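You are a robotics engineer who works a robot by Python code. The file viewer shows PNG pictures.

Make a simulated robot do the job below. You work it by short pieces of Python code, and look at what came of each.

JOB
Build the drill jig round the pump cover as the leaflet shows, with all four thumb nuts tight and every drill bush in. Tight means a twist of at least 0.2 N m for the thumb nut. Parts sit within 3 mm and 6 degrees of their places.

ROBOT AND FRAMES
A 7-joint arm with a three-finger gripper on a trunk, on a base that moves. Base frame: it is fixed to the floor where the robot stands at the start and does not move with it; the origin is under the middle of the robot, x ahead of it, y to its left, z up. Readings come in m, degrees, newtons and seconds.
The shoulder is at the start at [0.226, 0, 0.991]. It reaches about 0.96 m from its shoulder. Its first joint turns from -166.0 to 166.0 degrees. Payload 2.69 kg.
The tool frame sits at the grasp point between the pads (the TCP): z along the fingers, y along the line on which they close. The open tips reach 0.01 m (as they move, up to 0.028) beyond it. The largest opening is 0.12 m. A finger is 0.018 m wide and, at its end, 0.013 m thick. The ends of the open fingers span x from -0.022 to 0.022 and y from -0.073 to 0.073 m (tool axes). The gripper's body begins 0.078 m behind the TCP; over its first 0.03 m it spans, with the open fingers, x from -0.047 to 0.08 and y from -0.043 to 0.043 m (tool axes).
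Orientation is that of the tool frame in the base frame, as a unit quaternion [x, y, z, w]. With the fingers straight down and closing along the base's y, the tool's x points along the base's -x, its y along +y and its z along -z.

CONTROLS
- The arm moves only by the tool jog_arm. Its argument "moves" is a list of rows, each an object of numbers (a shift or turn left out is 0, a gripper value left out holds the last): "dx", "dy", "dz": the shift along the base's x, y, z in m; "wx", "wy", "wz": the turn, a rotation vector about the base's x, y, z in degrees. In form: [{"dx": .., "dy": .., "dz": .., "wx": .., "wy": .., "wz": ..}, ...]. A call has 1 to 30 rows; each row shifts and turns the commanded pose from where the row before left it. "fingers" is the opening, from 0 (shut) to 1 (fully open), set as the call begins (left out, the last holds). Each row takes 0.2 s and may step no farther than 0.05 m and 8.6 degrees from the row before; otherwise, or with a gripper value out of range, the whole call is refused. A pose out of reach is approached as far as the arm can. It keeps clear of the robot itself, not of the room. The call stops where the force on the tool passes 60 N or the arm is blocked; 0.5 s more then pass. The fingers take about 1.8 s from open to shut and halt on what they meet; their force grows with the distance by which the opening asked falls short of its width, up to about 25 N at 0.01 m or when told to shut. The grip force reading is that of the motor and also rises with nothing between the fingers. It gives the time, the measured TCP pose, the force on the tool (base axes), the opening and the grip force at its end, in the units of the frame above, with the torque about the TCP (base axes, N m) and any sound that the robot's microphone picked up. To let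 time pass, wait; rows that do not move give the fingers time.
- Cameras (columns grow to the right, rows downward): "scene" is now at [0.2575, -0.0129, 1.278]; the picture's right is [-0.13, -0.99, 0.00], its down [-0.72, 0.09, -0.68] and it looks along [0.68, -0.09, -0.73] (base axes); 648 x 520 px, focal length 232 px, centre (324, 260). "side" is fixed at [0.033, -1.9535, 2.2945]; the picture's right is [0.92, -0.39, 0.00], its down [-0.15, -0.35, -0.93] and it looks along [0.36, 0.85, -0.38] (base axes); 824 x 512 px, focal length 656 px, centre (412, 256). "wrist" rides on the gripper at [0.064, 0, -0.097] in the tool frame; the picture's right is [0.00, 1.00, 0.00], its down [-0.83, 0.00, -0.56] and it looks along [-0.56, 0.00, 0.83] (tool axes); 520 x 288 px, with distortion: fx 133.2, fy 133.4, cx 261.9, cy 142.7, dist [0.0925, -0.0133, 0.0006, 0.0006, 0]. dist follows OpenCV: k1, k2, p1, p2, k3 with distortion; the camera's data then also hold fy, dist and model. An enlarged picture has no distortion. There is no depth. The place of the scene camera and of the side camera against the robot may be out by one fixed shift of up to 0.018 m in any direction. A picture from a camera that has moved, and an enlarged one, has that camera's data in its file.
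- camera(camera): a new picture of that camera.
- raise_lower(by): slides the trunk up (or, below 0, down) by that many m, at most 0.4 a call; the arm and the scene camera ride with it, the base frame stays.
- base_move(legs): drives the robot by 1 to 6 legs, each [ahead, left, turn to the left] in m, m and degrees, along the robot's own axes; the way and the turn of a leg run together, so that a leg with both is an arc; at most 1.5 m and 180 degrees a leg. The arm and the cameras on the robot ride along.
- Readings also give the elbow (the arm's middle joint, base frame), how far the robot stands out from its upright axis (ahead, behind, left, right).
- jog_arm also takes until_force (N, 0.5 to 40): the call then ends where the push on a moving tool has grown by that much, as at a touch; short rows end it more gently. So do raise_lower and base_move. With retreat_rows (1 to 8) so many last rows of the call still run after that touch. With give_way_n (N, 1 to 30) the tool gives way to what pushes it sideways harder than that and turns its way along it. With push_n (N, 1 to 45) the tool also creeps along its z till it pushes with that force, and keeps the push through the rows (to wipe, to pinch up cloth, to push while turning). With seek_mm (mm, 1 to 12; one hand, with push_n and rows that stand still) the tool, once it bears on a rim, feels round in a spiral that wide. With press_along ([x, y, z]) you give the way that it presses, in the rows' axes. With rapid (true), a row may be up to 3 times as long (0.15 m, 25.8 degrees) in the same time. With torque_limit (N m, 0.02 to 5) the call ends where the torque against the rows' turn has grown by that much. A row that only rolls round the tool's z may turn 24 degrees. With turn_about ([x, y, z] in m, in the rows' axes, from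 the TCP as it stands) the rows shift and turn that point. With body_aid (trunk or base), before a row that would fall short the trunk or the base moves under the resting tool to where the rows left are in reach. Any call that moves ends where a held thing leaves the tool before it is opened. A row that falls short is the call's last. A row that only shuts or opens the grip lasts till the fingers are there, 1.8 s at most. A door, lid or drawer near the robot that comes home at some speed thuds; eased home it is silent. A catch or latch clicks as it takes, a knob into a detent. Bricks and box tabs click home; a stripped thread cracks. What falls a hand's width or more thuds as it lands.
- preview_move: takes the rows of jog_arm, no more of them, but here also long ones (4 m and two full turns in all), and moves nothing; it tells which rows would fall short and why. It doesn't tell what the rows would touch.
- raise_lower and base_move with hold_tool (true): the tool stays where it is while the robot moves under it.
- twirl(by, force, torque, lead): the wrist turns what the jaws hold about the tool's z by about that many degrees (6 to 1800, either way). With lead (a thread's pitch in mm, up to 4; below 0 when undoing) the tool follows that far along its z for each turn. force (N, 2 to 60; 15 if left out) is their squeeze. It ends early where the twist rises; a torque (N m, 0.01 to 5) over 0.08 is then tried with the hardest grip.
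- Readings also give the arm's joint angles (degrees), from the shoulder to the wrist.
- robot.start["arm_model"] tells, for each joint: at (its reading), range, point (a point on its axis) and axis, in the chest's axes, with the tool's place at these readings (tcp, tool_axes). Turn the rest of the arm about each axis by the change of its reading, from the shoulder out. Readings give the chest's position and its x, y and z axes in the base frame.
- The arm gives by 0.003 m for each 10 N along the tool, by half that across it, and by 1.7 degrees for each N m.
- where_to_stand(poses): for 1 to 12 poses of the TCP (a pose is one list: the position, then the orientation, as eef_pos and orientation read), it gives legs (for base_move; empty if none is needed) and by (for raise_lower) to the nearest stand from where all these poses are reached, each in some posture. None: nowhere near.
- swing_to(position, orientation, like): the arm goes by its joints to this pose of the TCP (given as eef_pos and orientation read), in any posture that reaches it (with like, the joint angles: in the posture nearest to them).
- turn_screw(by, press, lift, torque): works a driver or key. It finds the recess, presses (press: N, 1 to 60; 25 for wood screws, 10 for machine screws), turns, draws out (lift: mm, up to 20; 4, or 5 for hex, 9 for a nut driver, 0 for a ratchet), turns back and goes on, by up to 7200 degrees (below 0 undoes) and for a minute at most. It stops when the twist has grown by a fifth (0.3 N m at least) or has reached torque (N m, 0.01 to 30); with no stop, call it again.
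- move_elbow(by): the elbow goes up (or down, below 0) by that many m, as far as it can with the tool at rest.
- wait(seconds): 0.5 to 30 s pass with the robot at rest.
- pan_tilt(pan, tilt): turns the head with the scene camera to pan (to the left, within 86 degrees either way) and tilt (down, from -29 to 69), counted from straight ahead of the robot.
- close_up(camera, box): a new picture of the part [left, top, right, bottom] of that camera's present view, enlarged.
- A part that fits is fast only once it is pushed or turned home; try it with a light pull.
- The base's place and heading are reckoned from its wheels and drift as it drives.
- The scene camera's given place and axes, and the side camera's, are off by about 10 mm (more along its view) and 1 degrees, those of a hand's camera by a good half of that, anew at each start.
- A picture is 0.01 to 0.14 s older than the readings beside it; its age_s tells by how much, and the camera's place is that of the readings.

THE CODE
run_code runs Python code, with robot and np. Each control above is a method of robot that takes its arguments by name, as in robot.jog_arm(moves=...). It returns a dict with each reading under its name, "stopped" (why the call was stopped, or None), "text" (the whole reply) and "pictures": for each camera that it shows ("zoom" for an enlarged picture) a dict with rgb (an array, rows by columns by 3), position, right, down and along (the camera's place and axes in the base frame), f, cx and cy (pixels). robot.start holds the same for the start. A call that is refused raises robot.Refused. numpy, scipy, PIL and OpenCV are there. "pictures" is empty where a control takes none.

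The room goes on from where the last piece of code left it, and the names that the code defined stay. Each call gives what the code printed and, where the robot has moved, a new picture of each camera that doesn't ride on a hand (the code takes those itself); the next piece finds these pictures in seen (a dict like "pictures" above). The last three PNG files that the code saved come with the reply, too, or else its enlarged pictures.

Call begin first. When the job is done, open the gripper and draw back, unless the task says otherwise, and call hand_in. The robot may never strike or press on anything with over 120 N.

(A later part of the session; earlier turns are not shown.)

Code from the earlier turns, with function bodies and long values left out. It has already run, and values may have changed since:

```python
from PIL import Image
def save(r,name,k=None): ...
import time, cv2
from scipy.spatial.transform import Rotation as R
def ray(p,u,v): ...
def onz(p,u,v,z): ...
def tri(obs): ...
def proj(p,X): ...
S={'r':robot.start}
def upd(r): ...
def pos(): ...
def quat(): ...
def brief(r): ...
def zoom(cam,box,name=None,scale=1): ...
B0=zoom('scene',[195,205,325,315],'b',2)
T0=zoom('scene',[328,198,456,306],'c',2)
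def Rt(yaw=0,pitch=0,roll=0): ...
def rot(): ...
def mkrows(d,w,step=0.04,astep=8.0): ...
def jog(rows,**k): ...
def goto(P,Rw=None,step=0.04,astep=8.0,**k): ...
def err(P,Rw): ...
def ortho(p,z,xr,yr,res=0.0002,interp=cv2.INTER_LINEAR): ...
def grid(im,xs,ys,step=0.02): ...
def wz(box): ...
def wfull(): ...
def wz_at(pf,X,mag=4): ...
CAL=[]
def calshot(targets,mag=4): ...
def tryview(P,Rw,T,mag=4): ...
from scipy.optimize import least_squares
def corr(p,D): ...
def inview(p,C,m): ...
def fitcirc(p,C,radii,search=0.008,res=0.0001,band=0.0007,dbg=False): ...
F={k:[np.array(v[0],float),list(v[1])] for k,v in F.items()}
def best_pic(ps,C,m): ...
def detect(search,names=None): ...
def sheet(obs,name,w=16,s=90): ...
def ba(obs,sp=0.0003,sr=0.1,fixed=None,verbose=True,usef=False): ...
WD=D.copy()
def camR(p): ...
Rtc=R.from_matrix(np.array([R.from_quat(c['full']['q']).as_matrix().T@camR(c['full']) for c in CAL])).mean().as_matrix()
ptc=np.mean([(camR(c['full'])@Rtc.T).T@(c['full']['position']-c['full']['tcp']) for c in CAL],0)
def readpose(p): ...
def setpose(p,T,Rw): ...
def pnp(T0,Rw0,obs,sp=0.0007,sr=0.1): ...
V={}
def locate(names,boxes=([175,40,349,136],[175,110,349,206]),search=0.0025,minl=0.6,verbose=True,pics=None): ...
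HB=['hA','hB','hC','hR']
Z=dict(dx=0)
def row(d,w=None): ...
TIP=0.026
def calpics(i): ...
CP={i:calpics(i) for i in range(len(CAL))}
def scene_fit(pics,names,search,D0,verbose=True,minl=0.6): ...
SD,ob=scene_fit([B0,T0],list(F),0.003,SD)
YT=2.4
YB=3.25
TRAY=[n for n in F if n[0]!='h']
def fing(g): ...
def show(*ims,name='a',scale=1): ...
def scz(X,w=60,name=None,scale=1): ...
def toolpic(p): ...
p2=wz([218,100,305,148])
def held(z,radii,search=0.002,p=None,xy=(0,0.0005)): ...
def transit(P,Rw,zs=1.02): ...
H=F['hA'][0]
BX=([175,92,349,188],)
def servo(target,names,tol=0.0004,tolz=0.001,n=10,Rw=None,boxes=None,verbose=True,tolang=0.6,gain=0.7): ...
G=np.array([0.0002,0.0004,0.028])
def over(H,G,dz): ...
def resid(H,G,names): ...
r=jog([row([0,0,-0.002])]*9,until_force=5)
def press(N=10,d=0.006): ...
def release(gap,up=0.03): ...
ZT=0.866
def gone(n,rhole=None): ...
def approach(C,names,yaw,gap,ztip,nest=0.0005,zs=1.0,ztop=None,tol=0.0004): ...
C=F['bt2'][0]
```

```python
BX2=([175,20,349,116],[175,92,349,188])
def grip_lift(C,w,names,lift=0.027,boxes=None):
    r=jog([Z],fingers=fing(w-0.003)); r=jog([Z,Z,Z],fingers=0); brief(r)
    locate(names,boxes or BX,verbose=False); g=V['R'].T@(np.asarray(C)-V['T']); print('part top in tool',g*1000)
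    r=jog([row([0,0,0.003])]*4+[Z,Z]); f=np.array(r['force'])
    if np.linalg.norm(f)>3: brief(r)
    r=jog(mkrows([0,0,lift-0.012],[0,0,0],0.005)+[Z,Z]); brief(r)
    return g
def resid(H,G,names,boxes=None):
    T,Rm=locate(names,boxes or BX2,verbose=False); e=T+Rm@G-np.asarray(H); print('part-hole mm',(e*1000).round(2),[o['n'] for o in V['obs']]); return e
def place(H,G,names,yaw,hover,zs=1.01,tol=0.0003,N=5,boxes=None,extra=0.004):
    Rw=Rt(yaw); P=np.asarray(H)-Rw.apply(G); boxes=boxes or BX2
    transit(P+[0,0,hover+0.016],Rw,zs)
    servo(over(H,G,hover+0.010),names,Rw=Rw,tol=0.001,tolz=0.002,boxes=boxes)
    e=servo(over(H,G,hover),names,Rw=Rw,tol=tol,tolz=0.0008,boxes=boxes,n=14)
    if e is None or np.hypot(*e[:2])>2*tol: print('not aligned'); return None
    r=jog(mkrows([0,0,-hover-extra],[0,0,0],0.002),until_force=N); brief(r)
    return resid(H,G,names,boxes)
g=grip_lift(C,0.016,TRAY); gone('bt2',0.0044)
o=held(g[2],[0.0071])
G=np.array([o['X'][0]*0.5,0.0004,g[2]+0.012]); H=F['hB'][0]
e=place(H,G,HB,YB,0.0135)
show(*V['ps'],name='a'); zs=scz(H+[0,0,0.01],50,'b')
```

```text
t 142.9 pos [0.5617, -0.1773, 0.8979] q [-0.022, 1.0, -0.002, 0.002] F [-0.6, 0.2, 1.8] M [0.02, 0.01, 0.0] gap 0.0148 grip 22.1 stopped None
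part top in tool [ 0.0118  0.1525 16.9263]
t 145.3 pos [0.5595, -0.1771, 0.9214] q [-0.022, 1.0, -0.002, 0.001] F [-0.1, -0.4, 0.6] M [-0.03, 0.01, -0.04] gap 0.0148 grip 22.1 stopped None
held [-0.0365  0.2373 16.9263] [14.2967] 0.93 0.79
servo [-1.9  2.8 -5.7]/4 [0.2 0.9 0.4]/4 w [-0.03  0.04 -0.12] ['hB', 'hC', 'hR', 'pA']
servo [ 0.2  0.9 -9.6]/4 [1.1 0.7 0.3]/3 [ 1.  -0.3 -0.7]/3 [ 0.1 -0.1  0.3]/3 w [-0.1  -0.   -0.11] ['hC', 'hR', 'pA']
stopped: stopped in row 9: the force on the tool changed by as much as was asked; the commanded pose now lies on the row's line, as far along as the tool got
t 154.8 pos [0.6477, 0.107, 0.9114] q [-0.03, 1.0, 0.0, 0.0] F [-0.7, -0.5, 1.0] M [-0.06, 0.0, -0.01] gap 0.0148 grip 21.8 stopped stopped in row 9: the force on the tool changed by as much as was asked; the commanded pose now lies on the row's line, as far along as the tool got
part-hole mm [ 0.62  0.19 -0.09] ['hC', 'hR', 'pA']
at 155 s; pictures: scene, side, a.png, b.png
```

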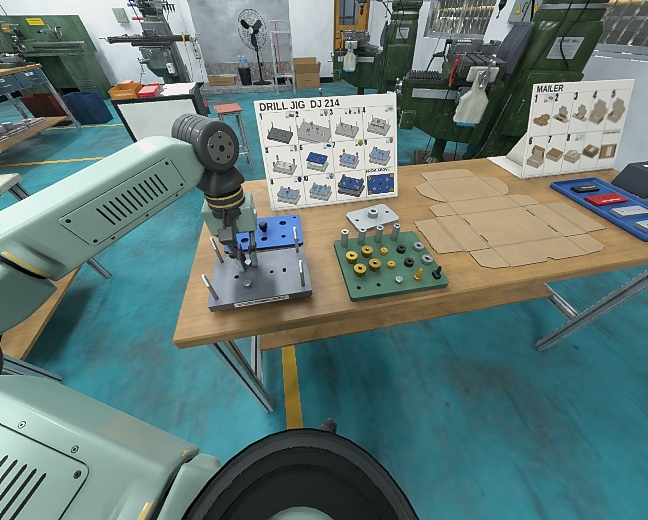

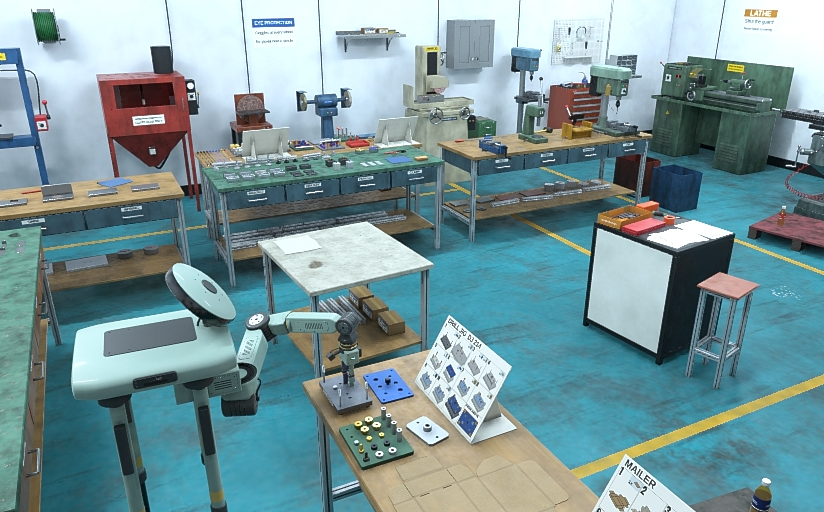

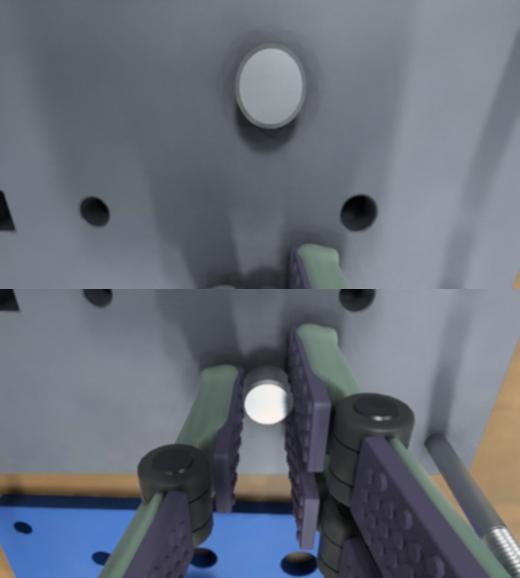

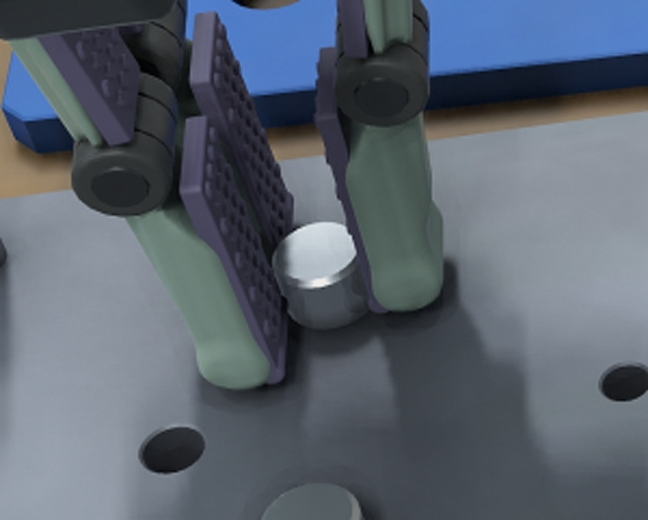

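```python
press(); release(0.023)
HB.remove('hB'); F['pB']=[F['hB'][0]+[0,0,0.012],[0.0072]]; HB.append('pB')
C=F['bt3'][0]
e=approach(C,TRAY,YT,0.023,ZT+0.0025)
assert e is not None and np.hypot(*e[:2])<0.0008
g=grip_lift(C,0.016,TRAY); gone('bt3',0.0044)
o=held(g[2],[0.0071])
G=np.array([o['X'][0]*0.5,0.0004,g[2]+0.012]); H=F['hC'][0]
e=place(H,G,HB,YB,0.0135)
show(*V['ps'],name='a'); zs=scz(H+[0,0,0.01],50,'b')
```

```text
stopped: stopped in row 6: the force on the tool changed by as much as was asked; the commanded pose now lies on the row's line, as far along as the tool got
servo [  0.2   0.4 -13.9]/8 [0.9 1.1 0. ]/7 [-0.4 -0.1 -0.3]/8 w [ 0.25  0.07 -0.1 ] ['nut1', 'sb1', 'sb2', 'lb1', 'lb2', 'bt3', 'ebt1', 'ebt2']
servo [-0.4 -0.3 -1.4]/3 [-0.3 -0.3 -0.5]/3 [-0.2 -0.3 -0.5]/3 w [ 0.21  0.13 -0.19] ['sb1', 'bt3', 'ebt2']
t 168.9 pos [0.5628, -0.2227, 0.8975] q [-0.023, 1.0, -0.002, 0.001] F [0.4, -0.4, -0.2] M [-0.03, 0.05, 0.03] gap 0.0153 grip 21.0 stopped None
part top in tool [-0.7718  0.1571 16.8156]
t 171.3 pos [0.5617, -0.2221, 0.925] q [-0.023, 1.0, -0.002, 0.001] F [-0.3, -0.7, -0.4] M [0.0, 0.0, -0.01] gap 0.0153 grip 21.0 stopped None
held [-0.8761  0.1285 16.8156] [14.3075] 0.9 0.75
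servo [-0.9  1.2 -4.8]/3 [ 0.1  0.2 -0.8]/3 w [-0.05 -0.01 -0.16] ['hC', 'hR', 'pA']
servo [  0.1   0.2 -10.8]/3 [-0.7  0.5  0.7]/3 [0.  0.3 0.8]/2 [0.  0.3 0.8]/2 [ 1.3  0.6 -1. ]/2 [-0.2 -0.8  1. ]/2 [0.1 0.5 0.5]/2 [1.  0.1 0.3]/2 [-0.   0.4 -0. ]/2 [ 0.3  0.7 -1.5]/2 [-0.  -0.5 -0.2]/2 [ 0.  -0.5 -0.3]/2 [ 0.  -0.5 -0.3]/2 [ 0.  -0.5 -0.2]/2 [0.1 0.5 0.1]/2 w [ 0.01  0.04 -0.25] ['hR', 'pA']
stopped: stopped in row 9: the force on the tool changed by as much as was asked; the commanded pose now lies on the row's line, as far along as the tool got
t 185.8 pos [0.6196, 0.0545, 0.9101] q [-0.031, 1.0, 0.001, 0.002] F [-0.9, 0.8, -0.1] M [0.0, -0.03, 0.0] gap 0.0153 grip 21.5 stopped stopped in row 9: the force on the tool changed by as much as was asked; the commanded pose now lies on the row's line, as far along as the tool got
part-hole mm [-0.   -0.08  0.47] ['hR', 'pA']
at 186 s; pictures: scene, side, a.png, b.png
```

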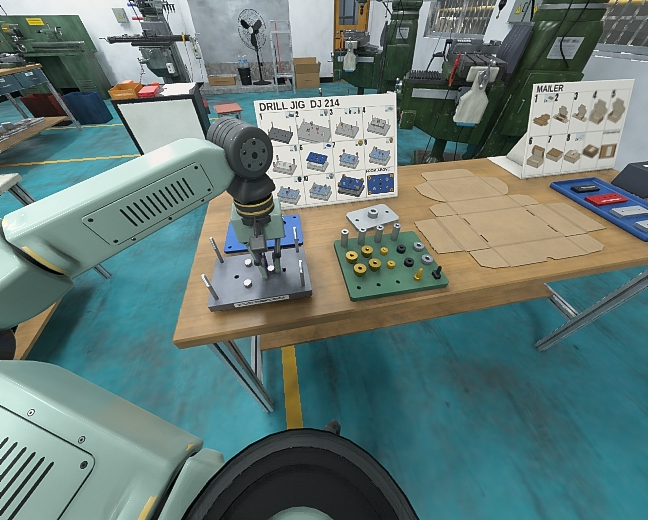

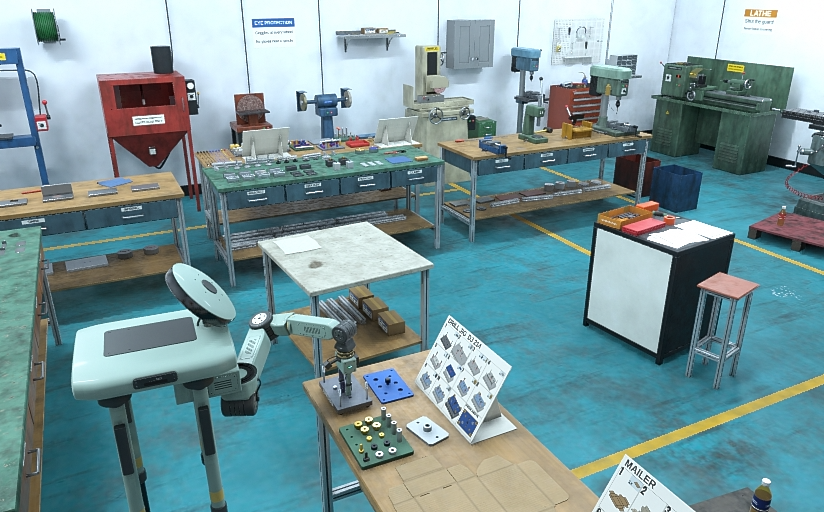

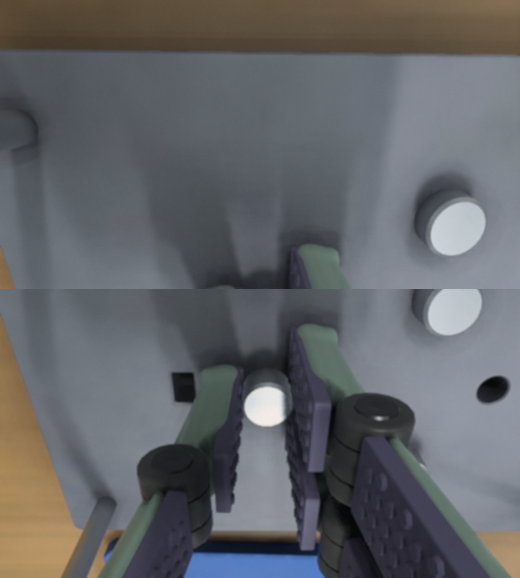

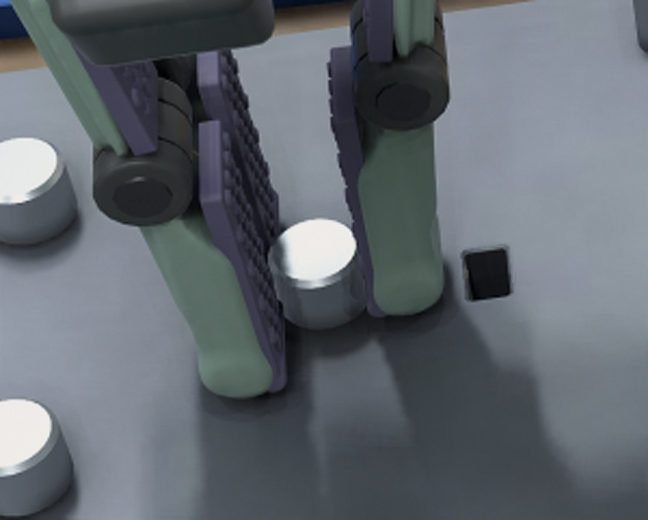

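```python
press(); release(0.023,0.1)
HB.remove('hC'); F['pC']=[F['hC'][0]+[0,0,0.012],[0.0072]]; HB.append('pC')
dvec=(F['bt3'][0]-F['bt1'][0])/2; dvec[2]=0
RP=F['bt3'][0]+dvec; DP=F['bt3'][0]+2*dvec; print(RP,DP)
L=[]
for i in (0,1,2,3,6,7,8,9,10,11):
    M=(RP+DP)/2; p=best_pic(CP[i][:-1],M,0.02) or best_pic(CP[i][:-1],DP,0.01)
    if p is None: continue
    im,xs,ys=ortho(p,0.878,(M[0]-0.022,M[0]+0.022),(M[1]-0.045,M[1]+0.045),0.00018,cv2.INTER_CUBIC)
    for Q in (RP,DP): cv2.drawMarker(im,(int((ys[0]-Q[1])/0.00018),int((xs[0]-Q[0])/0.00018)),(255,0,0),0,9,1)
    cv2.putText(im,str(i),(5,20),0,0.7,(255,255,0),2); L.append(im)
if len(L)%2: L.append(L[0]*0)
Image.fromarray(np.vstack([np.hstack(L[i:i+2]) for i in range(0,len(L),2)])).save('a.png')
zs=scz(M+[0,0,0.01],45,'b',1.5)
zs=scz([0.617,0.08,0.9],110,'c',1.5)
```

```text
stopped: stopped in row 6: the force on the tool changed by as much as was asked; the commanded pose now lies on the row's line, as far along as the tool got
[ 0.5651 -0.2675  0.8781] [ 0.567  -0.3133  0.8781]
at 190 s; pictures: scene, side, a.png, b.png, c.png
```

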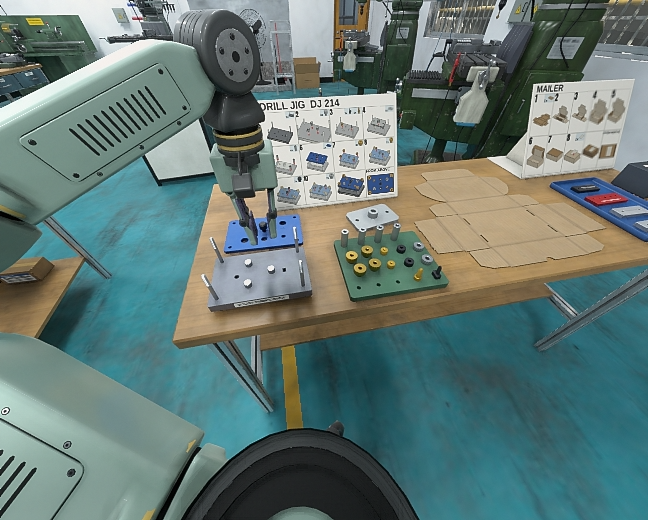

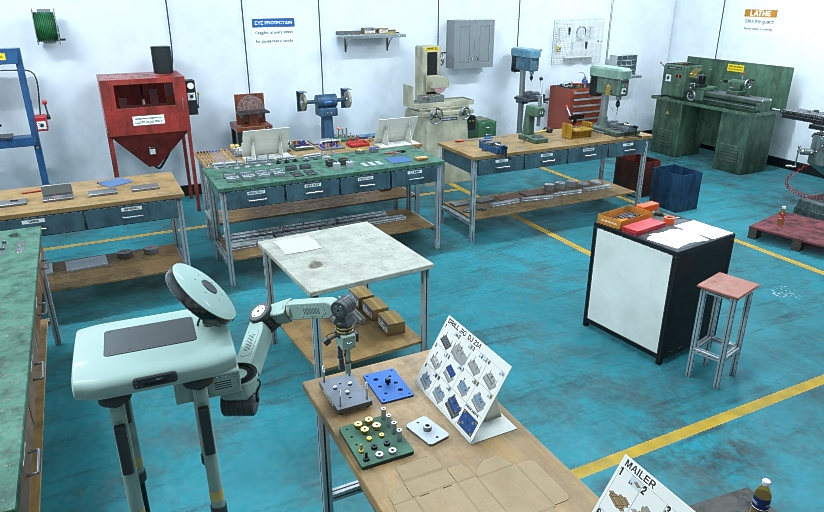

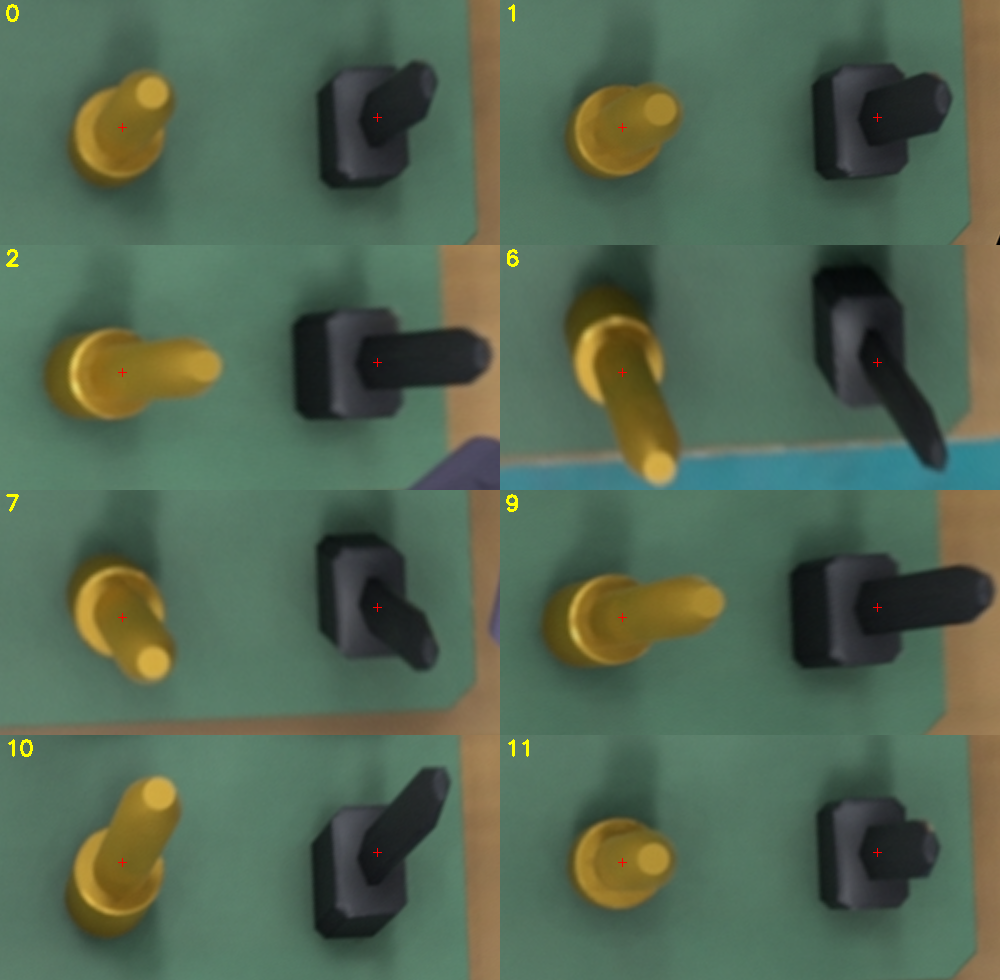

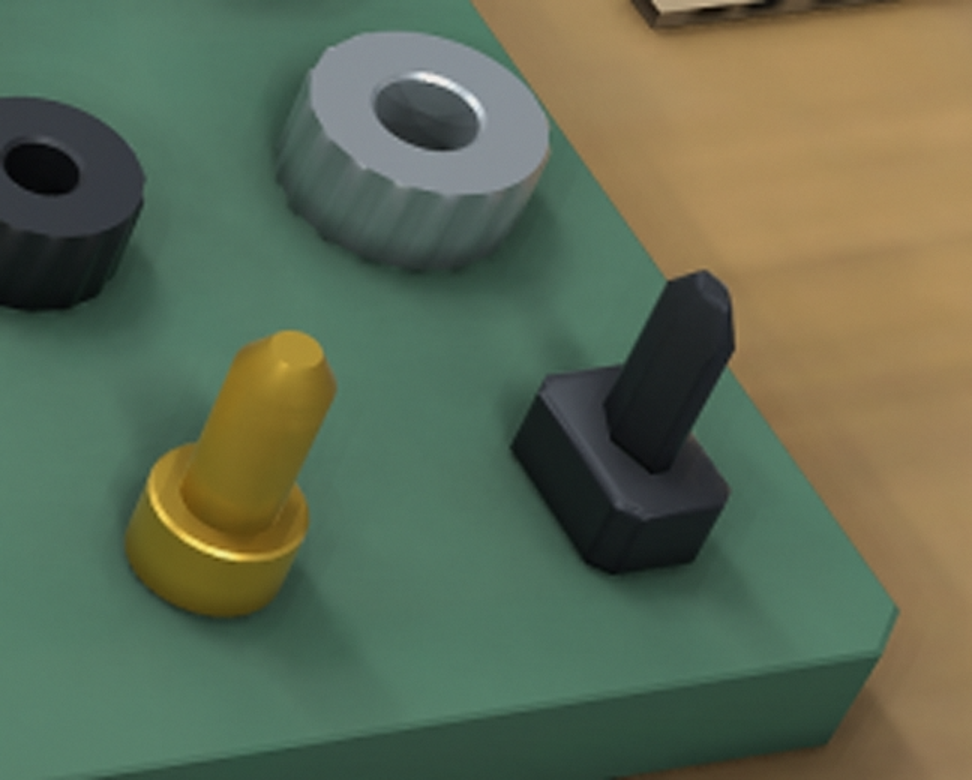

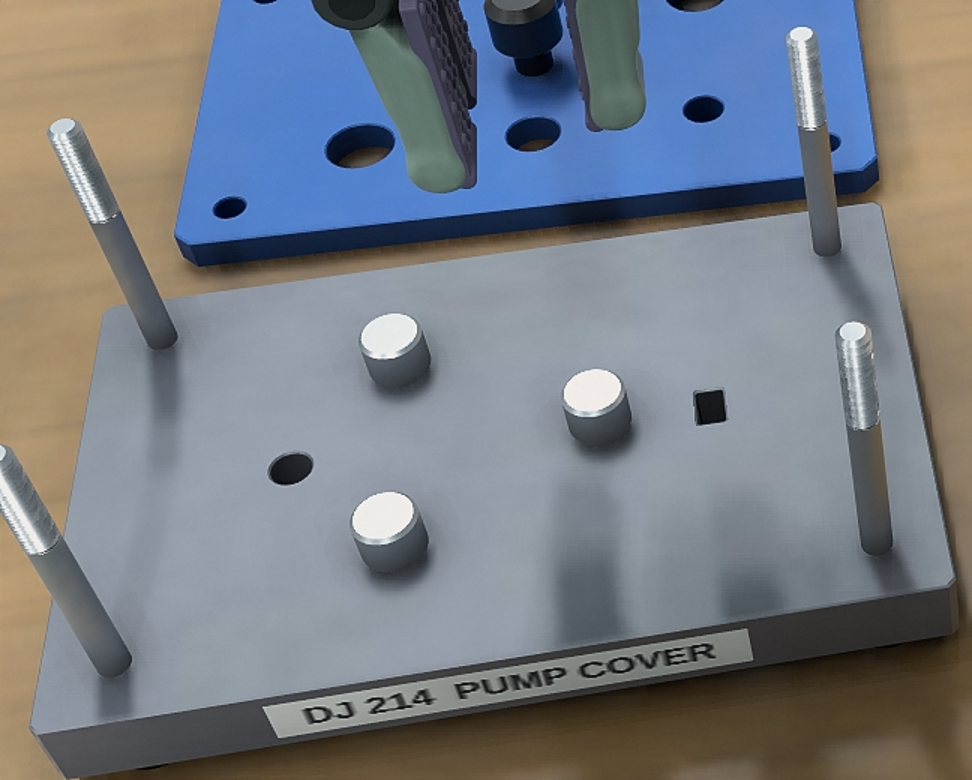

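```python
def multi_circle(pics,C,radii,search=0.003,it=2,minl=0.6,name=None):
    C=np.array(C,float)
    for k in range(it):
        ob=[]
        for ps in pics:
            p=best_pic(ps,C,max(radii)+0.001)
            if p is None: continue
            o=fitcirc(p,C,radii,search,res=0.0001,dbg=True,band=0.0006)
            if o and o['inl']>minl: o['p']=p; ob.append(o)
        while True:
            C,e=tri([(o['p'],*o['uv']) for o in ob]); e=np.array(e)
            if e.max()>0.0004 and len(ob)>3: ob.pop(int(e.argmax()))
            else: break
        search=0.0015
    print(C,(e*1000).round(2),np.median([o['r'] for o in ob],0)*2000)
    if name: sheet(ob,name,w=8,s=130)
    return C
TP=[CP[i][:-1] for i in range(12)]; BP=[CP[i][:-1] for i in range(12,17)]
RT=multi_circle(TP,[RP[0],RP[1],0.900],[0.003],0.003,name='a')
def fitrect(p,C,yaw,hx,hy,cut=0.002,band=0.0012,res=0.00008,sides=(0,1,2,3),free=True):
    # rectangle with half sizes hx (local x), hy (local y) at height C[2]
    C=np.array(C,float); m=np.hypot(hx,hy)+0.004
    im,xs,ys=ortho(p,C[2],(C[0]-m,C[0]+m),(C[1]-m,C[1]+m),res,cv2.INTER_CUBIC)
    f=cv2.GaussianBlur(im.astype(np.float32),(0,0),1.5); x=np.array([C[0],C[1],np.radians(yaw),hx,hy])
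    for it in range(3):
        c,s=np.cos(x[2]),np.sin(x[2]); M=np.array([[c,-s],[s,c]]); pts=[];sid=[]
        t=np.arange(-band,band,res/2)
        for k,(n,h,l) in enumerate([((1,0),x[3],x[4]),((-1,0),x[3],x[4]),((0,1),x[4],x[3]),((0,-1),x[4],x[3])]):
            if k not in sides: continue
            n=np.array(n,float); tg=np.array([-n[1],n[0]])
            for a in np.linspace(-l+cut,l-cut,15):
                Q=x[:2]+(M@(n[:,None]*(h+t)+tg[:,None]*a)).T
                v=cv2.remap(f,((ys[0]-Q[:,1])/res).astype(np.float32)[None],((xs[0]-Q[:,0])/res).astype(np.float32)[None],cv2.INTER_LINEAR)[0]
                g=np.linalg.norm(np.gradient(v,axis=0),axis=1); j=g.argmax()
                if 1<j<len(t)-2:
                    w=np.clip(g-0.75*g[j],0,None); pts.append((Q*w[:,None]).sum(0)/w.sum()); sid.append(k)
        pts=np.array(pts);sid=np.array(sid)
        def fun(x):
            c,s=np.cos(x[2]),np.sin(x[2]); L=(pts-x[:2])@np.array([[c,-s],[s,c]])
            return np.r_[np.choose(sid,[L[:,0]-x[3],-L[:,0]-x[3],L[:,1]-x[4],-L[:,1]-x[4]])/0.0001,(x[3:]-[hx,hy])/(0.001 if free else 1e-6)]
        s_=least_squares(fun,x,loss='cauchy',x_scale=0.001); x=s_.x; band=min(band,0.0007)
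    im=im.copy()
    for q in pts: cv2.circle(im,(int(round((ys[0]-q[1])/res)),int(round((xs[0]-q[0])/res))),1,(255,0,0),-1)
    X=np.array([x[0],x[1],C[2]])
    return dict(X=X,uv=proj(p,X),yaw=np.degrees(x[2]),h=x[3:],inl=float((np.abs(s_.fun[:-2])<2).sum()/(15*len(sides))),im=im,p=p)
ob=[]
for ps in BP:
    C=np.array([0.6217,0.0273,0.8802]); p=best_pic(ps,C,0.008)
    o=fitrect(p,C,YB,0.006,0.004,0.001); print(o['X'],o['yaw'],o['h']*2000,o['inl']); ob.append(o)
HD=np.mean([o['X'] for o in ob],0); print(HD,tri([(o['p'],*o['uv']) for o in ob]))
sheet(ob,'b',w=5,s=200)
```

```text
[ 0.5651 -0.2675  0.8994] [0.02 0.08 0.07 0.02 0.05 0.07 0.08 0.05 0.05 0.02 0.03 0.03] [5.2397]
[0.6215 0.026  0.8802] 2.9844900634834453 [10.9774  7.1238] 1.0
[0.6215 0.0261 0.8802] 3.2065099233058887 [11.2344  7.2047] 1.0
[0.6217 0.0258 0.8802] 3.2139909542327647 [11.1077  7.4459] 0.8
[0.6219 0.026  0.8802] 3.4951449525547065 [11.1206  7.2009] 1.0
[0.6215 0.0259 0.8802] 3.303618490089308 [11.3083  7.5006] 1.0
[0.6216 0.0259 0.8802] (array([0.6217, 0.0259, 0.8798]), [np.float64(5.197303046770788e-05), np.float64(6.183068545492792e-05), np.float64(2.2281342419085906e-05), np.float64(6.404674434913104e-05), np.float64(2.5954992223131846e-05)])
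at 190 s; pictures: a.png, b.png
```

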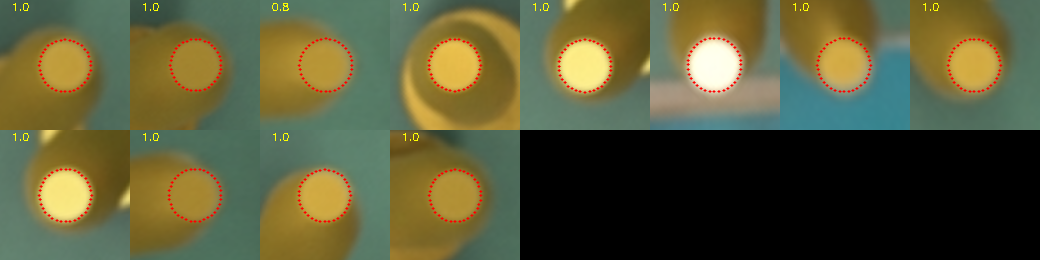

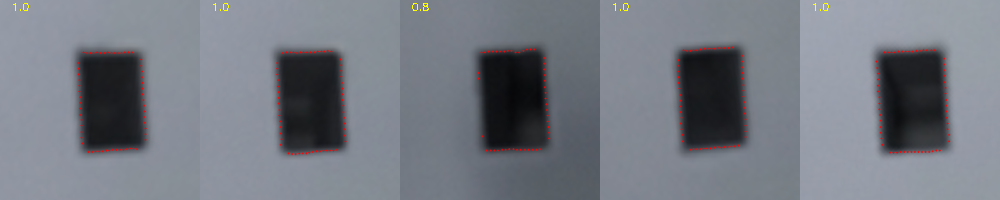

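```python
F['rp']=[RT.copy(),[0.0026]]; TRAY.append('rp')
for c in CAL: c.setdefault('names',[n for n in F if n[0] not in 'ep'])
jog([Z],fingers=fing(0.06))
def addview(P,names,Rw=None,boxes=([175,20,349,116],[175,80,349,176],[100,60,274,156],[250,60,424,156])):
    goto(P,Rw or Rt(0)); upd(robot.wait(seconds=0.5))
    CAL.append(dict(full=wfull(),zs=[wz(b) for b in boxes],names=list(names)))
for P in ([0.60,0.08,1.08],[0.63,0.08,1.0],[0.625,0.08,0.94],[0.64,0.075,0.925],[0.60,0.075,0.93],[0.62,0.08,1.03]): addview(P,HB)
for P in ([0.58,-0.12,1.08],[0.58,-0.30,1.08],[0.68,-0.21,1.06],[0.68,-0.21,0.97],[0.63,-0.26,0.955],[0.63,-0.17,0.955],[0.58,-0.2,0.94],[0.565,-0.267,0.95]): addview(P,TRAY)
def detect(search,idx=None):
    obs=[]
    for i,c in enumerate(CAL):
        if idx is not None and i not in idx: continue
        ps=[corr(p,WD) for p in c['zs']]
        for n in c['names']:
            C,rad=F[n]; p=best_pic(ps,C,max(rad)+0.001)
            if p is None: continue
            o=fitcirc(p,C,rad,search,res=0.00015,dbg=True)
            if o is None: continue
            o.update(i=i,n=n,xy=np.array([(o['uv'][0]-p['cx'])/p['f'],(o['uv'][1]-p['cy'])/p['f']])); obs.append(o)
    return obs
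OBS=detect(0.004); good=[o for o in OBS if o['inl']>0.72]
D,X,E,e=ba(good,sp=0.0005)
for n in X: print(n,X[n],((X[n]-F[n][0])*1000).round(1))
print(np.c_[np.degrees(E[:,:3]),E[:,3:]*1000].round(2))
print(np.linalg.norm(X['bt1']-X['bt3'])/2,np.linalg.norm(X['hA']-X['hB']),np.linalg.norm(X['sp1']-X['sp4'])/3)
```

```text
cost 113.33473095820415 D [-0.365   0.0422  0.0305] [-1.7508 -0.5087  5.1892] sd [0.0386 0.0669 0.0967] [0.2319 0.4729 0.7839] fs [-0.  0.  0.] med err mm 0.03315970155864307
pose err rms [0.0466 0.0494 0.0392] [0.4123 0.5567 0.5551]
bt1 [ 0.5604 -0.1316  0.8782] [ 0.8 -1.2  0.4]
bt2 [ 0.5622 -0.1767  0.8782] [ 0.8 -0.6  0.3]
bt3 [ 0.5641 -0.2218  0.8782] [0.8 0.1 0.2]
ebt1 [ 0.5603 -0.1316  0.8661] [ 0.8 -1.3  0.1]
ebt2 [ 0.5622 -0.1767  0.8661] [ 0.8 -0.6  0.1]
ebt3 [ 0.5641 -0.2217  0.8661] [0.8 0.1 0.1]
hA [0.5871 0.1029 0.8808] [ 0.3 -0.3  0.4]
hB [0.647  0.1063 0.8807] [-0.6 -0.3  0.4]
hC [0.62   0.0547 0.8805] [-0.2  0.4  0.4]
hR [0.6155 0.1305 0.8808] [-0.2 -0.7  0.4]
lb1 [ 0.6139 -0.31    0.8782] [0.2 1.3 0.3]
lb2 [ 0.6602 -0.309   0.8782] [-0.4  1.3  0.2]
mb1 [ 0.612  -0.2648  0.878 ] [0.2 0.7 0.2]
mb2 [ 0.6581 -0.263   0.878 ] [-0.4  0.7  0.2]
nut1 [ 0.598  -0.1415  0.8872] [ 0.3 -1.   0.1]
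nut2 [ 0.6401 -0.1319  0.8872] [-0.2 -1.1  0. ]
nut3 [ 0.6088 -0.179   0.8872] [ 0.2 -0.5  0. ]
nut4 [ 0.6544 -0.1729  0.8872] [-0.4 -0.6  0. ]
pA [0.5868 0.1023 0.8941] [-0.  -0.9  1.7]
pB [0.6469 0.1064 0.8934] [-0.7 -0.3  1.1]
pC [0.62   0.0545 0.8933] [-0.2  0.2  1.2]
rp [ 0.5659 -0.2669  0.8993] [ 0.8  0.7 -0.1]
sb1 [ 0.6102 -0.2199  0.8782] [0.2 0.1 0.2]
sb2 [ 0.6563 -0.2179  0.8782] [-0.4  0.   0.2]
sp1 [ 0.6986 -0.1259  0.9123] [-1.  -1.2 -0.3]
sp2 [ 0.7005 -0.171   0.9122] [-1.  -0.6 -0.3]
sp3 [ 0.7024 -0.216   0.9121] [-1.   0.1 -0.4]
sp4 [ 0.7043 -0.261   0.9121] [-1.1  0.7 -0.3]
[[-0.02  0.03  0.01 -0.01 -0.11 -0.82]
 [-0.06 -0.02  0.01  0.05  0.11  0.68]
 [ 0.1   0.03  0.07 -0.47  0.19  1.01]
 [-0.09 -0.05 -0.    0.54 -0.48  0.3 ]
 [-0.04  0.    0.05 -0.13 -1.27 -0.81]
 [ 0.01  0.02 -0.04 -0.08  0.32  0.04]
 [-0.04  0.11 -0.09 -0.83 -0.24  0.6 ]
 [-0.05 -0.01 -0.06  0.23 -0.62 -0.12]
 [ 0.08 -0.05 -0.05  1.    0.46 -0.25]
 [ 0.   -0.12  0.05  0.4  -0.17  0.34]
 [ 0.    0.09  0.02 -0.27  0.91 -0.7 ]
 [ 0.01 -0.04 -0.03  0.11  0.03  0.33]
 [-0.08  0.01  0.01 -0.07 -0.73 -0.21]
 [ 0.01 -0.02  0.05 -0.01  0.11  0.81]
 [ 0.11  0.    0.01  0.01  1.    0.4 ]
 [ 0.01 -0.   -0.02  0.07  0.04 -0.17]
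 [-0.05  0.09 -0.03 -0.85 -0.35 -0.72]
 [ 0.07  0.01 -0.03  0.05  0.32  0.19]
 [-0.02 -0.05 -0.02  0.37 -0.09  0.26]
 [ 0.01 -0.04  0.04  0.53  0.47  0.34]
 [-0.01 -0.01 -0.03  0.37 -0.53 -0.3 ]
 [-0.01  0.03  0.   -0.48 -0.18 -0.41]
 [-0.01  0.01  0.01  0.01 -0.05 -0.21]
 [ 0.05  0.05  0.07 -0.68  0.09 -0.3 ]
 [ 0.    0.01  0.01 -0.1   0.6  -0.35]
 [ 0.02 -0.05 -0.04  0.36  1.02 -0.02]
 [-0.04  0.02  0.07 -0.02 -0.73  1.01]
 [ 0.03  0.04 -0.02  0.24 -0.5  -0.09]
 [-0.   -0.01 -0.04  0.49 -0.41  0.79]
 [-0.01  0.05  0.   -0.35 -0.33 -0.39]
 [ 0.02  0.09  0.03 -0.46  1.14 -1.24]]
0.04511254688864455 0.06000528843237131 0.045074410330978025
at 212 s; pictures: scene, side, 610_zoom.png, 611_zoom.png, 612_zoom.png
```

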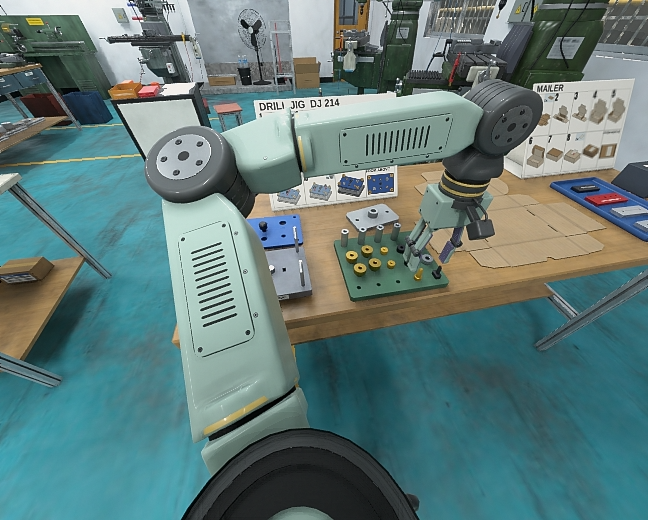

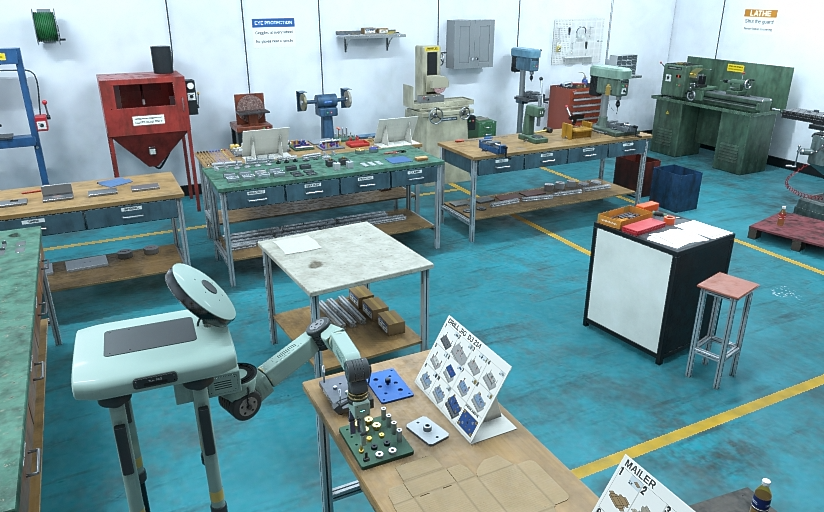

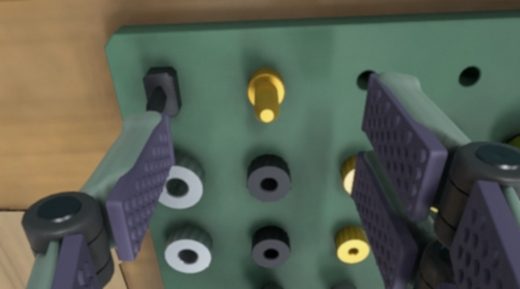

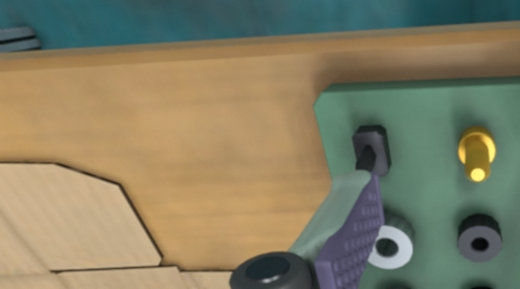

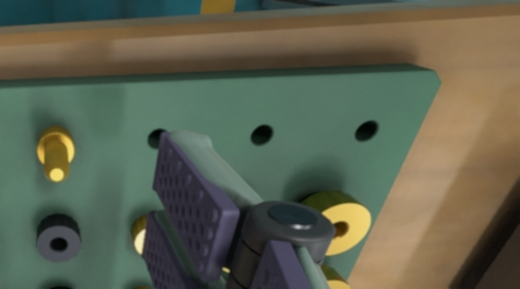

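```python
WD=D.copy()
for n in X: F[n][0]=X[n].copy()
for n in 'ABC': F['p'+n][0]=F['h'+n][0]+[0,0,0.0125]
RTC=Rtc@R.from_rotvec(WD[:3]).as_matrix(); PTC=ptc+Rtc@WD[3:]; print(PTC)
TIP=0.0272
OBS=detect(0.002); good=[o for o in OBS if o['inl']>0.72]
for n in F:
    rr=[o['r'] for o in good if o['n']==n]
    if rr: F[n][1]=list(np.median(rr,0))
print({n:(np.array(F[n][1])*2000).round(2) for n in F})
CP={i:calpics(i) for i in range(len(CAL))}
TP=[CP[i][:-1] for i in list(range(12))+list(range(23,31))]; BP=[CP[i][:-1] for i in range(12,23)]
ob=[]
for ps in BP:
    C=np.array([0.6217,0.0265,0.8805]); p=best_pic(ps,C,0.008)
    if p is None: continue
    o=fitrect(p,C,YB,0.0055,0.0036,0.001); print(o['X'],round(o['yaw'],2),o['h']*2000,o['inl'])
    if o['inl']>0.9: ob.append(o)
HD,e=tri([(o['p'],*o['uv']) for o in ob]); print(HD,np.array(e)*1000,np.linalg.norm(HD-F['hR'][0]))
SD,ob=scene_fit([B0,T0],[n for n in F if n[0] not in 'ep'],0.003,SD)
C=F['rp'][0]
e=approach(C,TRAY,YT,0.023,ZT+0.0015,tol=0.00035)
show(V['ps'][0],name='b',scale=2)
```

```text
[ 0.061  -0.0025 -0.0928]
{'nut1': array([27.39,  9.2 ]), 'nut2': array([27.38,  9.28]), 'nut3': array([27.45,  9.28]), 'nut4': array([27.44,  9.23]), 'sb1': array([17.41,  5.35]), 'sb2': array([17.42,  5.38]), 'mb1': array([21.32,  8.26]), 'mb2': array([21.28,  8.  ]), 'lb1': array([25.38, 11.24]), 'lb2': array([25.4 , 11.17]), 'bt1': array([14.33]), 'bt2': array([14.39]), 'bt3': array([14.36]), 'sp1': array([17.36,  9.08]), 'sp2': array([17.6 ,  9.07]), 'sp3': array([17.62,  9.13]), 'sp4': array([17.71,  8.91]), 'hA': array([8.29]), 'hB': array([8.28]), 'hC': array([8.26]), 'hR': array([10.27]), 'ebt1': array([9.03]), 'pA': array([14.45]), 'ebt2': array([9.06]), 'pB': array([14.3]), 'ebt3': array([9.04]), 'pC': array([14.2]),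 'rp': array([5.17])}
[0.6214 0.0268 0.8805] 3.03 [10.8164  7.0275] 1.0
[0.6214 0.0269 0.8805] 3.25 [11.0607  7.095 ] 1.0
[0.6215 0.0266 0.8805] 3.38 [10.9717  7.1591] 1.0
[0.6217 0.0267 0.8805] 3.53 [10.9652  7.1005] 1.0
[0.6214 0.0267 0.8805] 3.32 [11.1472  7.3924] 1.0
[0.6215 0.0269 0.8805] 2.4 [10.8511  6.9238] 1.0
[0.6213 0.0269 0.8805] 2.58 [11.0263  7.0826] 1.0
[0.6214 0.027  0.8805] 2.98 [11.0429  7.0719] 1.0
[0.6214 0.0271 0.8805] 3.53 [11.0393  7.1238] 1.0
[0.6214 0.0268 0.8805] -4.52 [11.4181  8.063 ] 0.4
[0.6214 0.027  0.8805] 2.69 [11.0869  7.0188] 1.0
[0.6215 0.0268 0.88  ] [0.1445 0.0333 0.1105 0.1663 0.0422 0.1402 0.111  0.0855 0.1259 0.1318] 0.10390562972657948
[0.9558 0.2177 0.5169] [ 1.9348  0.5815 13.3108] {'hA': 0.09, 'hB': 0.08, 'hC': 0.51, 'hR': 0.15, 'nut1': 0.01, 'nut2': 0.07, 'nut3': 0.07, 'nut4': 0.16, 'sb1': 0.13, 'sb2': 0.22, 'mb1': 0.05, 'mb2': 0.07, 'lb1': 0.18, 'lb2': 0.03, 'bt1': 0.06, 'bt2': 0.03, 'bt3': 0.08, 'sp1': 0.38, 'sp2': 0.3, 'sp3': 0.12, 'sp4': 0.14, 'rp': 0.1}
servo [ -1.7   0.1 -18.8]/6 [-0.3 -0.6  1.4]/6 w [ 0.28 -0.17 -0.18] ['nut3', 'mb1', 'mb2', 'ebt2', 'ebt3', 'rp']
servo [-1.6  0.3 -1.7]/3 [-0.7 -0.9 -0.9]/3 [ 0.3  0.2 -0.9]/3 [0.2 0.2 0.2]/3 w [ 0.31 -0.18 -0.28] ['mb1', 'ebt3', 'rp']
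at 221 s; pictures: scene, side, b.png
```

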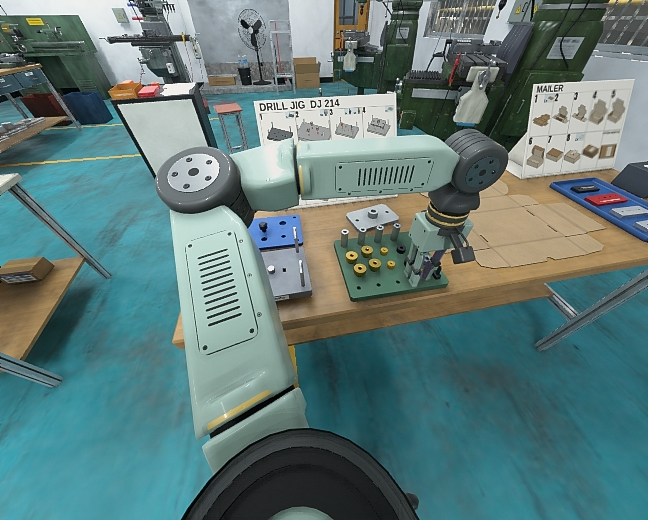

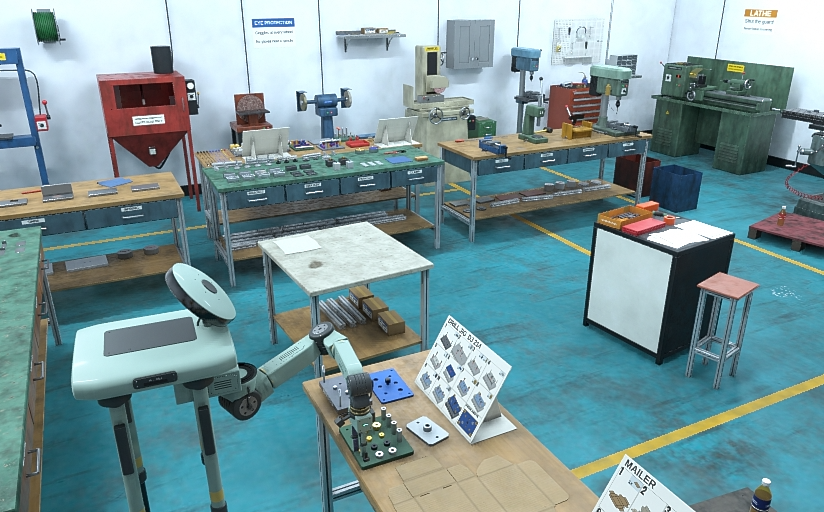

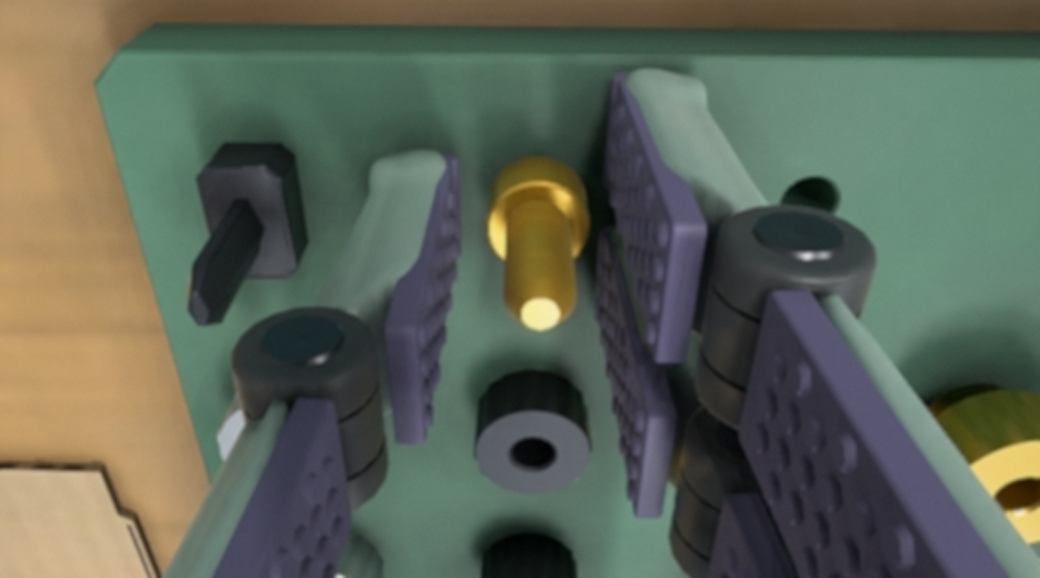

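```python
o=held(0.0171,[0.0071],p=p2)
g=grip_lift(C,0.016,TRAY,lift=0.03); F['rp'][0]=C; gone('rp',0.0055)
o=held(g[2],[0.0026],p=wz([218,115,305,163]))
p=wz([218,105,305,153]); o2=held(g[2]+0.0235,[0.008],p=p)
show(p,name='a',scale=2); show(o['im'],o2['im'],name='b')
```

```text
held [-0.124   0.3006 17.1   ] [14.1022] 0.92 0.78
t 222.9 pos [0.5654, -0.2672, 0.8944] q [-0.022, 1.0, -0.003, -0.001] F [-0.2, 0.1, 1.2] M [0.0, 0.02, -0.01] gap 0.0146 grip 22.1 stopped None
part top in tool [-0.0671  0.6108 -5.0475]
t 225.5 pos [0.5665, -0.2667, 0.9255] q [-0.022, 1.0, -0.002, -0.001] F [0.1, 0.7, -0.8] M [-0.01, 0.02, -0.03] gap 0.0146 grip 21.5 stopped None
held [-0.0259  0.12   -5.0475] [5.0977] 1.0 0.97
held [ 0.0827  0.4709 18.4525] [15.7179] 0.57 0.42
at 226 s; pictures: scene, side, a.png, b.png
```

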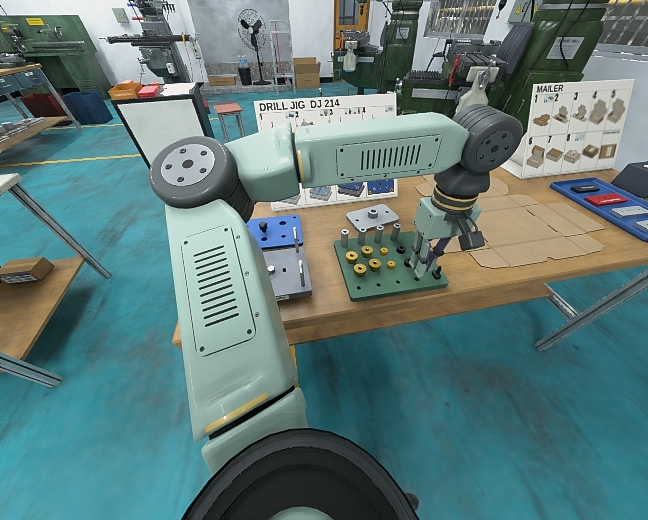

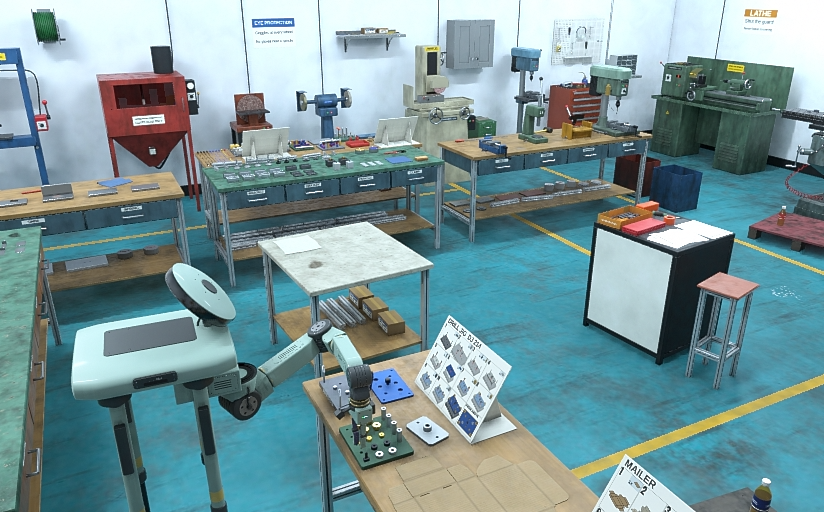

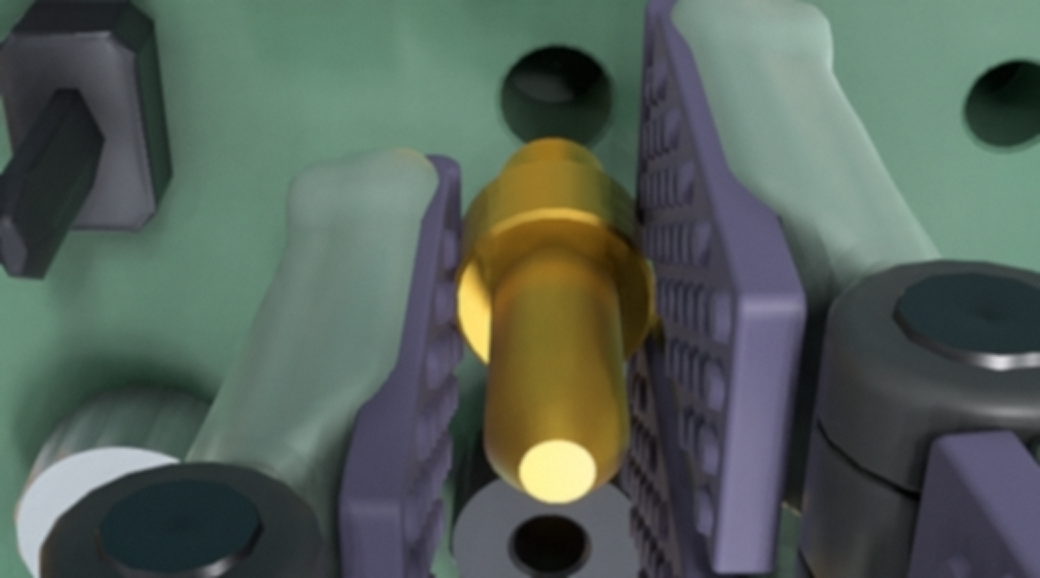

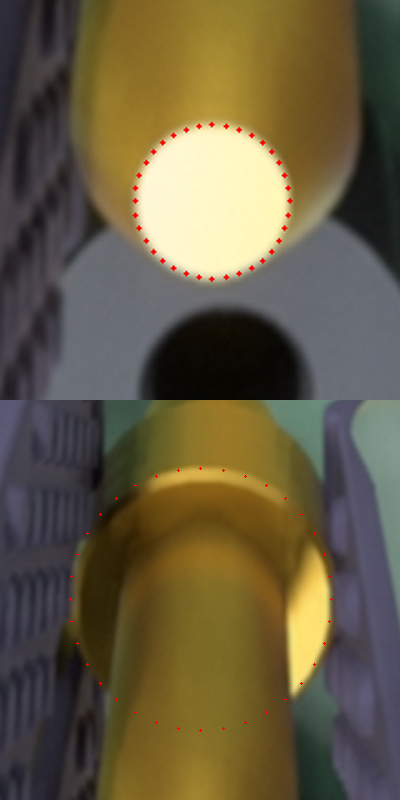

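```python
G=np.array([0.0000,0.0006,g[2]+(0.8993-0.8661)]); H=F['hR'][0]+[0,0,0.0003]
F['hD']=[HD.copy(),[0.007]]
e=place(H,G,HB,YB,0.0155,boxes=([150,30,324,126],[150,92,324,188]))
show(*V['ps'],name='a'); zs=scz(H+[0,0,0.01],50,'b')
```

```text
servo [ 0.1  1.5 -5. ]/3 [-0.2  0.5  0.9]/3 w [-0.1  -0.05 -0.36] ['hR', 'pA', 'pC']
servo [-0.2  0.5 -9.1]/3 [-0.1  0.8  1.5]/2 [-0.1  0.9  0.6]/2 [ 0.1 -0.2 -0.7]/3 w [-0.19  0.11 -0.53] ['hR', 'pA', 'pC']
stopped: stopped in row 6: the force on the tool changed by as much as was asked; the commanded pose now lies on the row's line, as far along as the tool got
t 234.4 pos [0.616, 0.13, 0.9204] q [-0.031, 1.0, 0.0, 0.0] F [0.3, -2.8, 1.6] M [-0.08, 0.02, -0.02] gap 0.0146 grip 21.1 stopped stopped in row 6: the force on the tool changed by as much as was asked; the commanded pose now lies on the row's line, as far along as the tool got
part-hole mm [1.27 0.22 9.08] ['pA', 'pC']
at 234 s; pictures: scene, side, a.png, b.png
```

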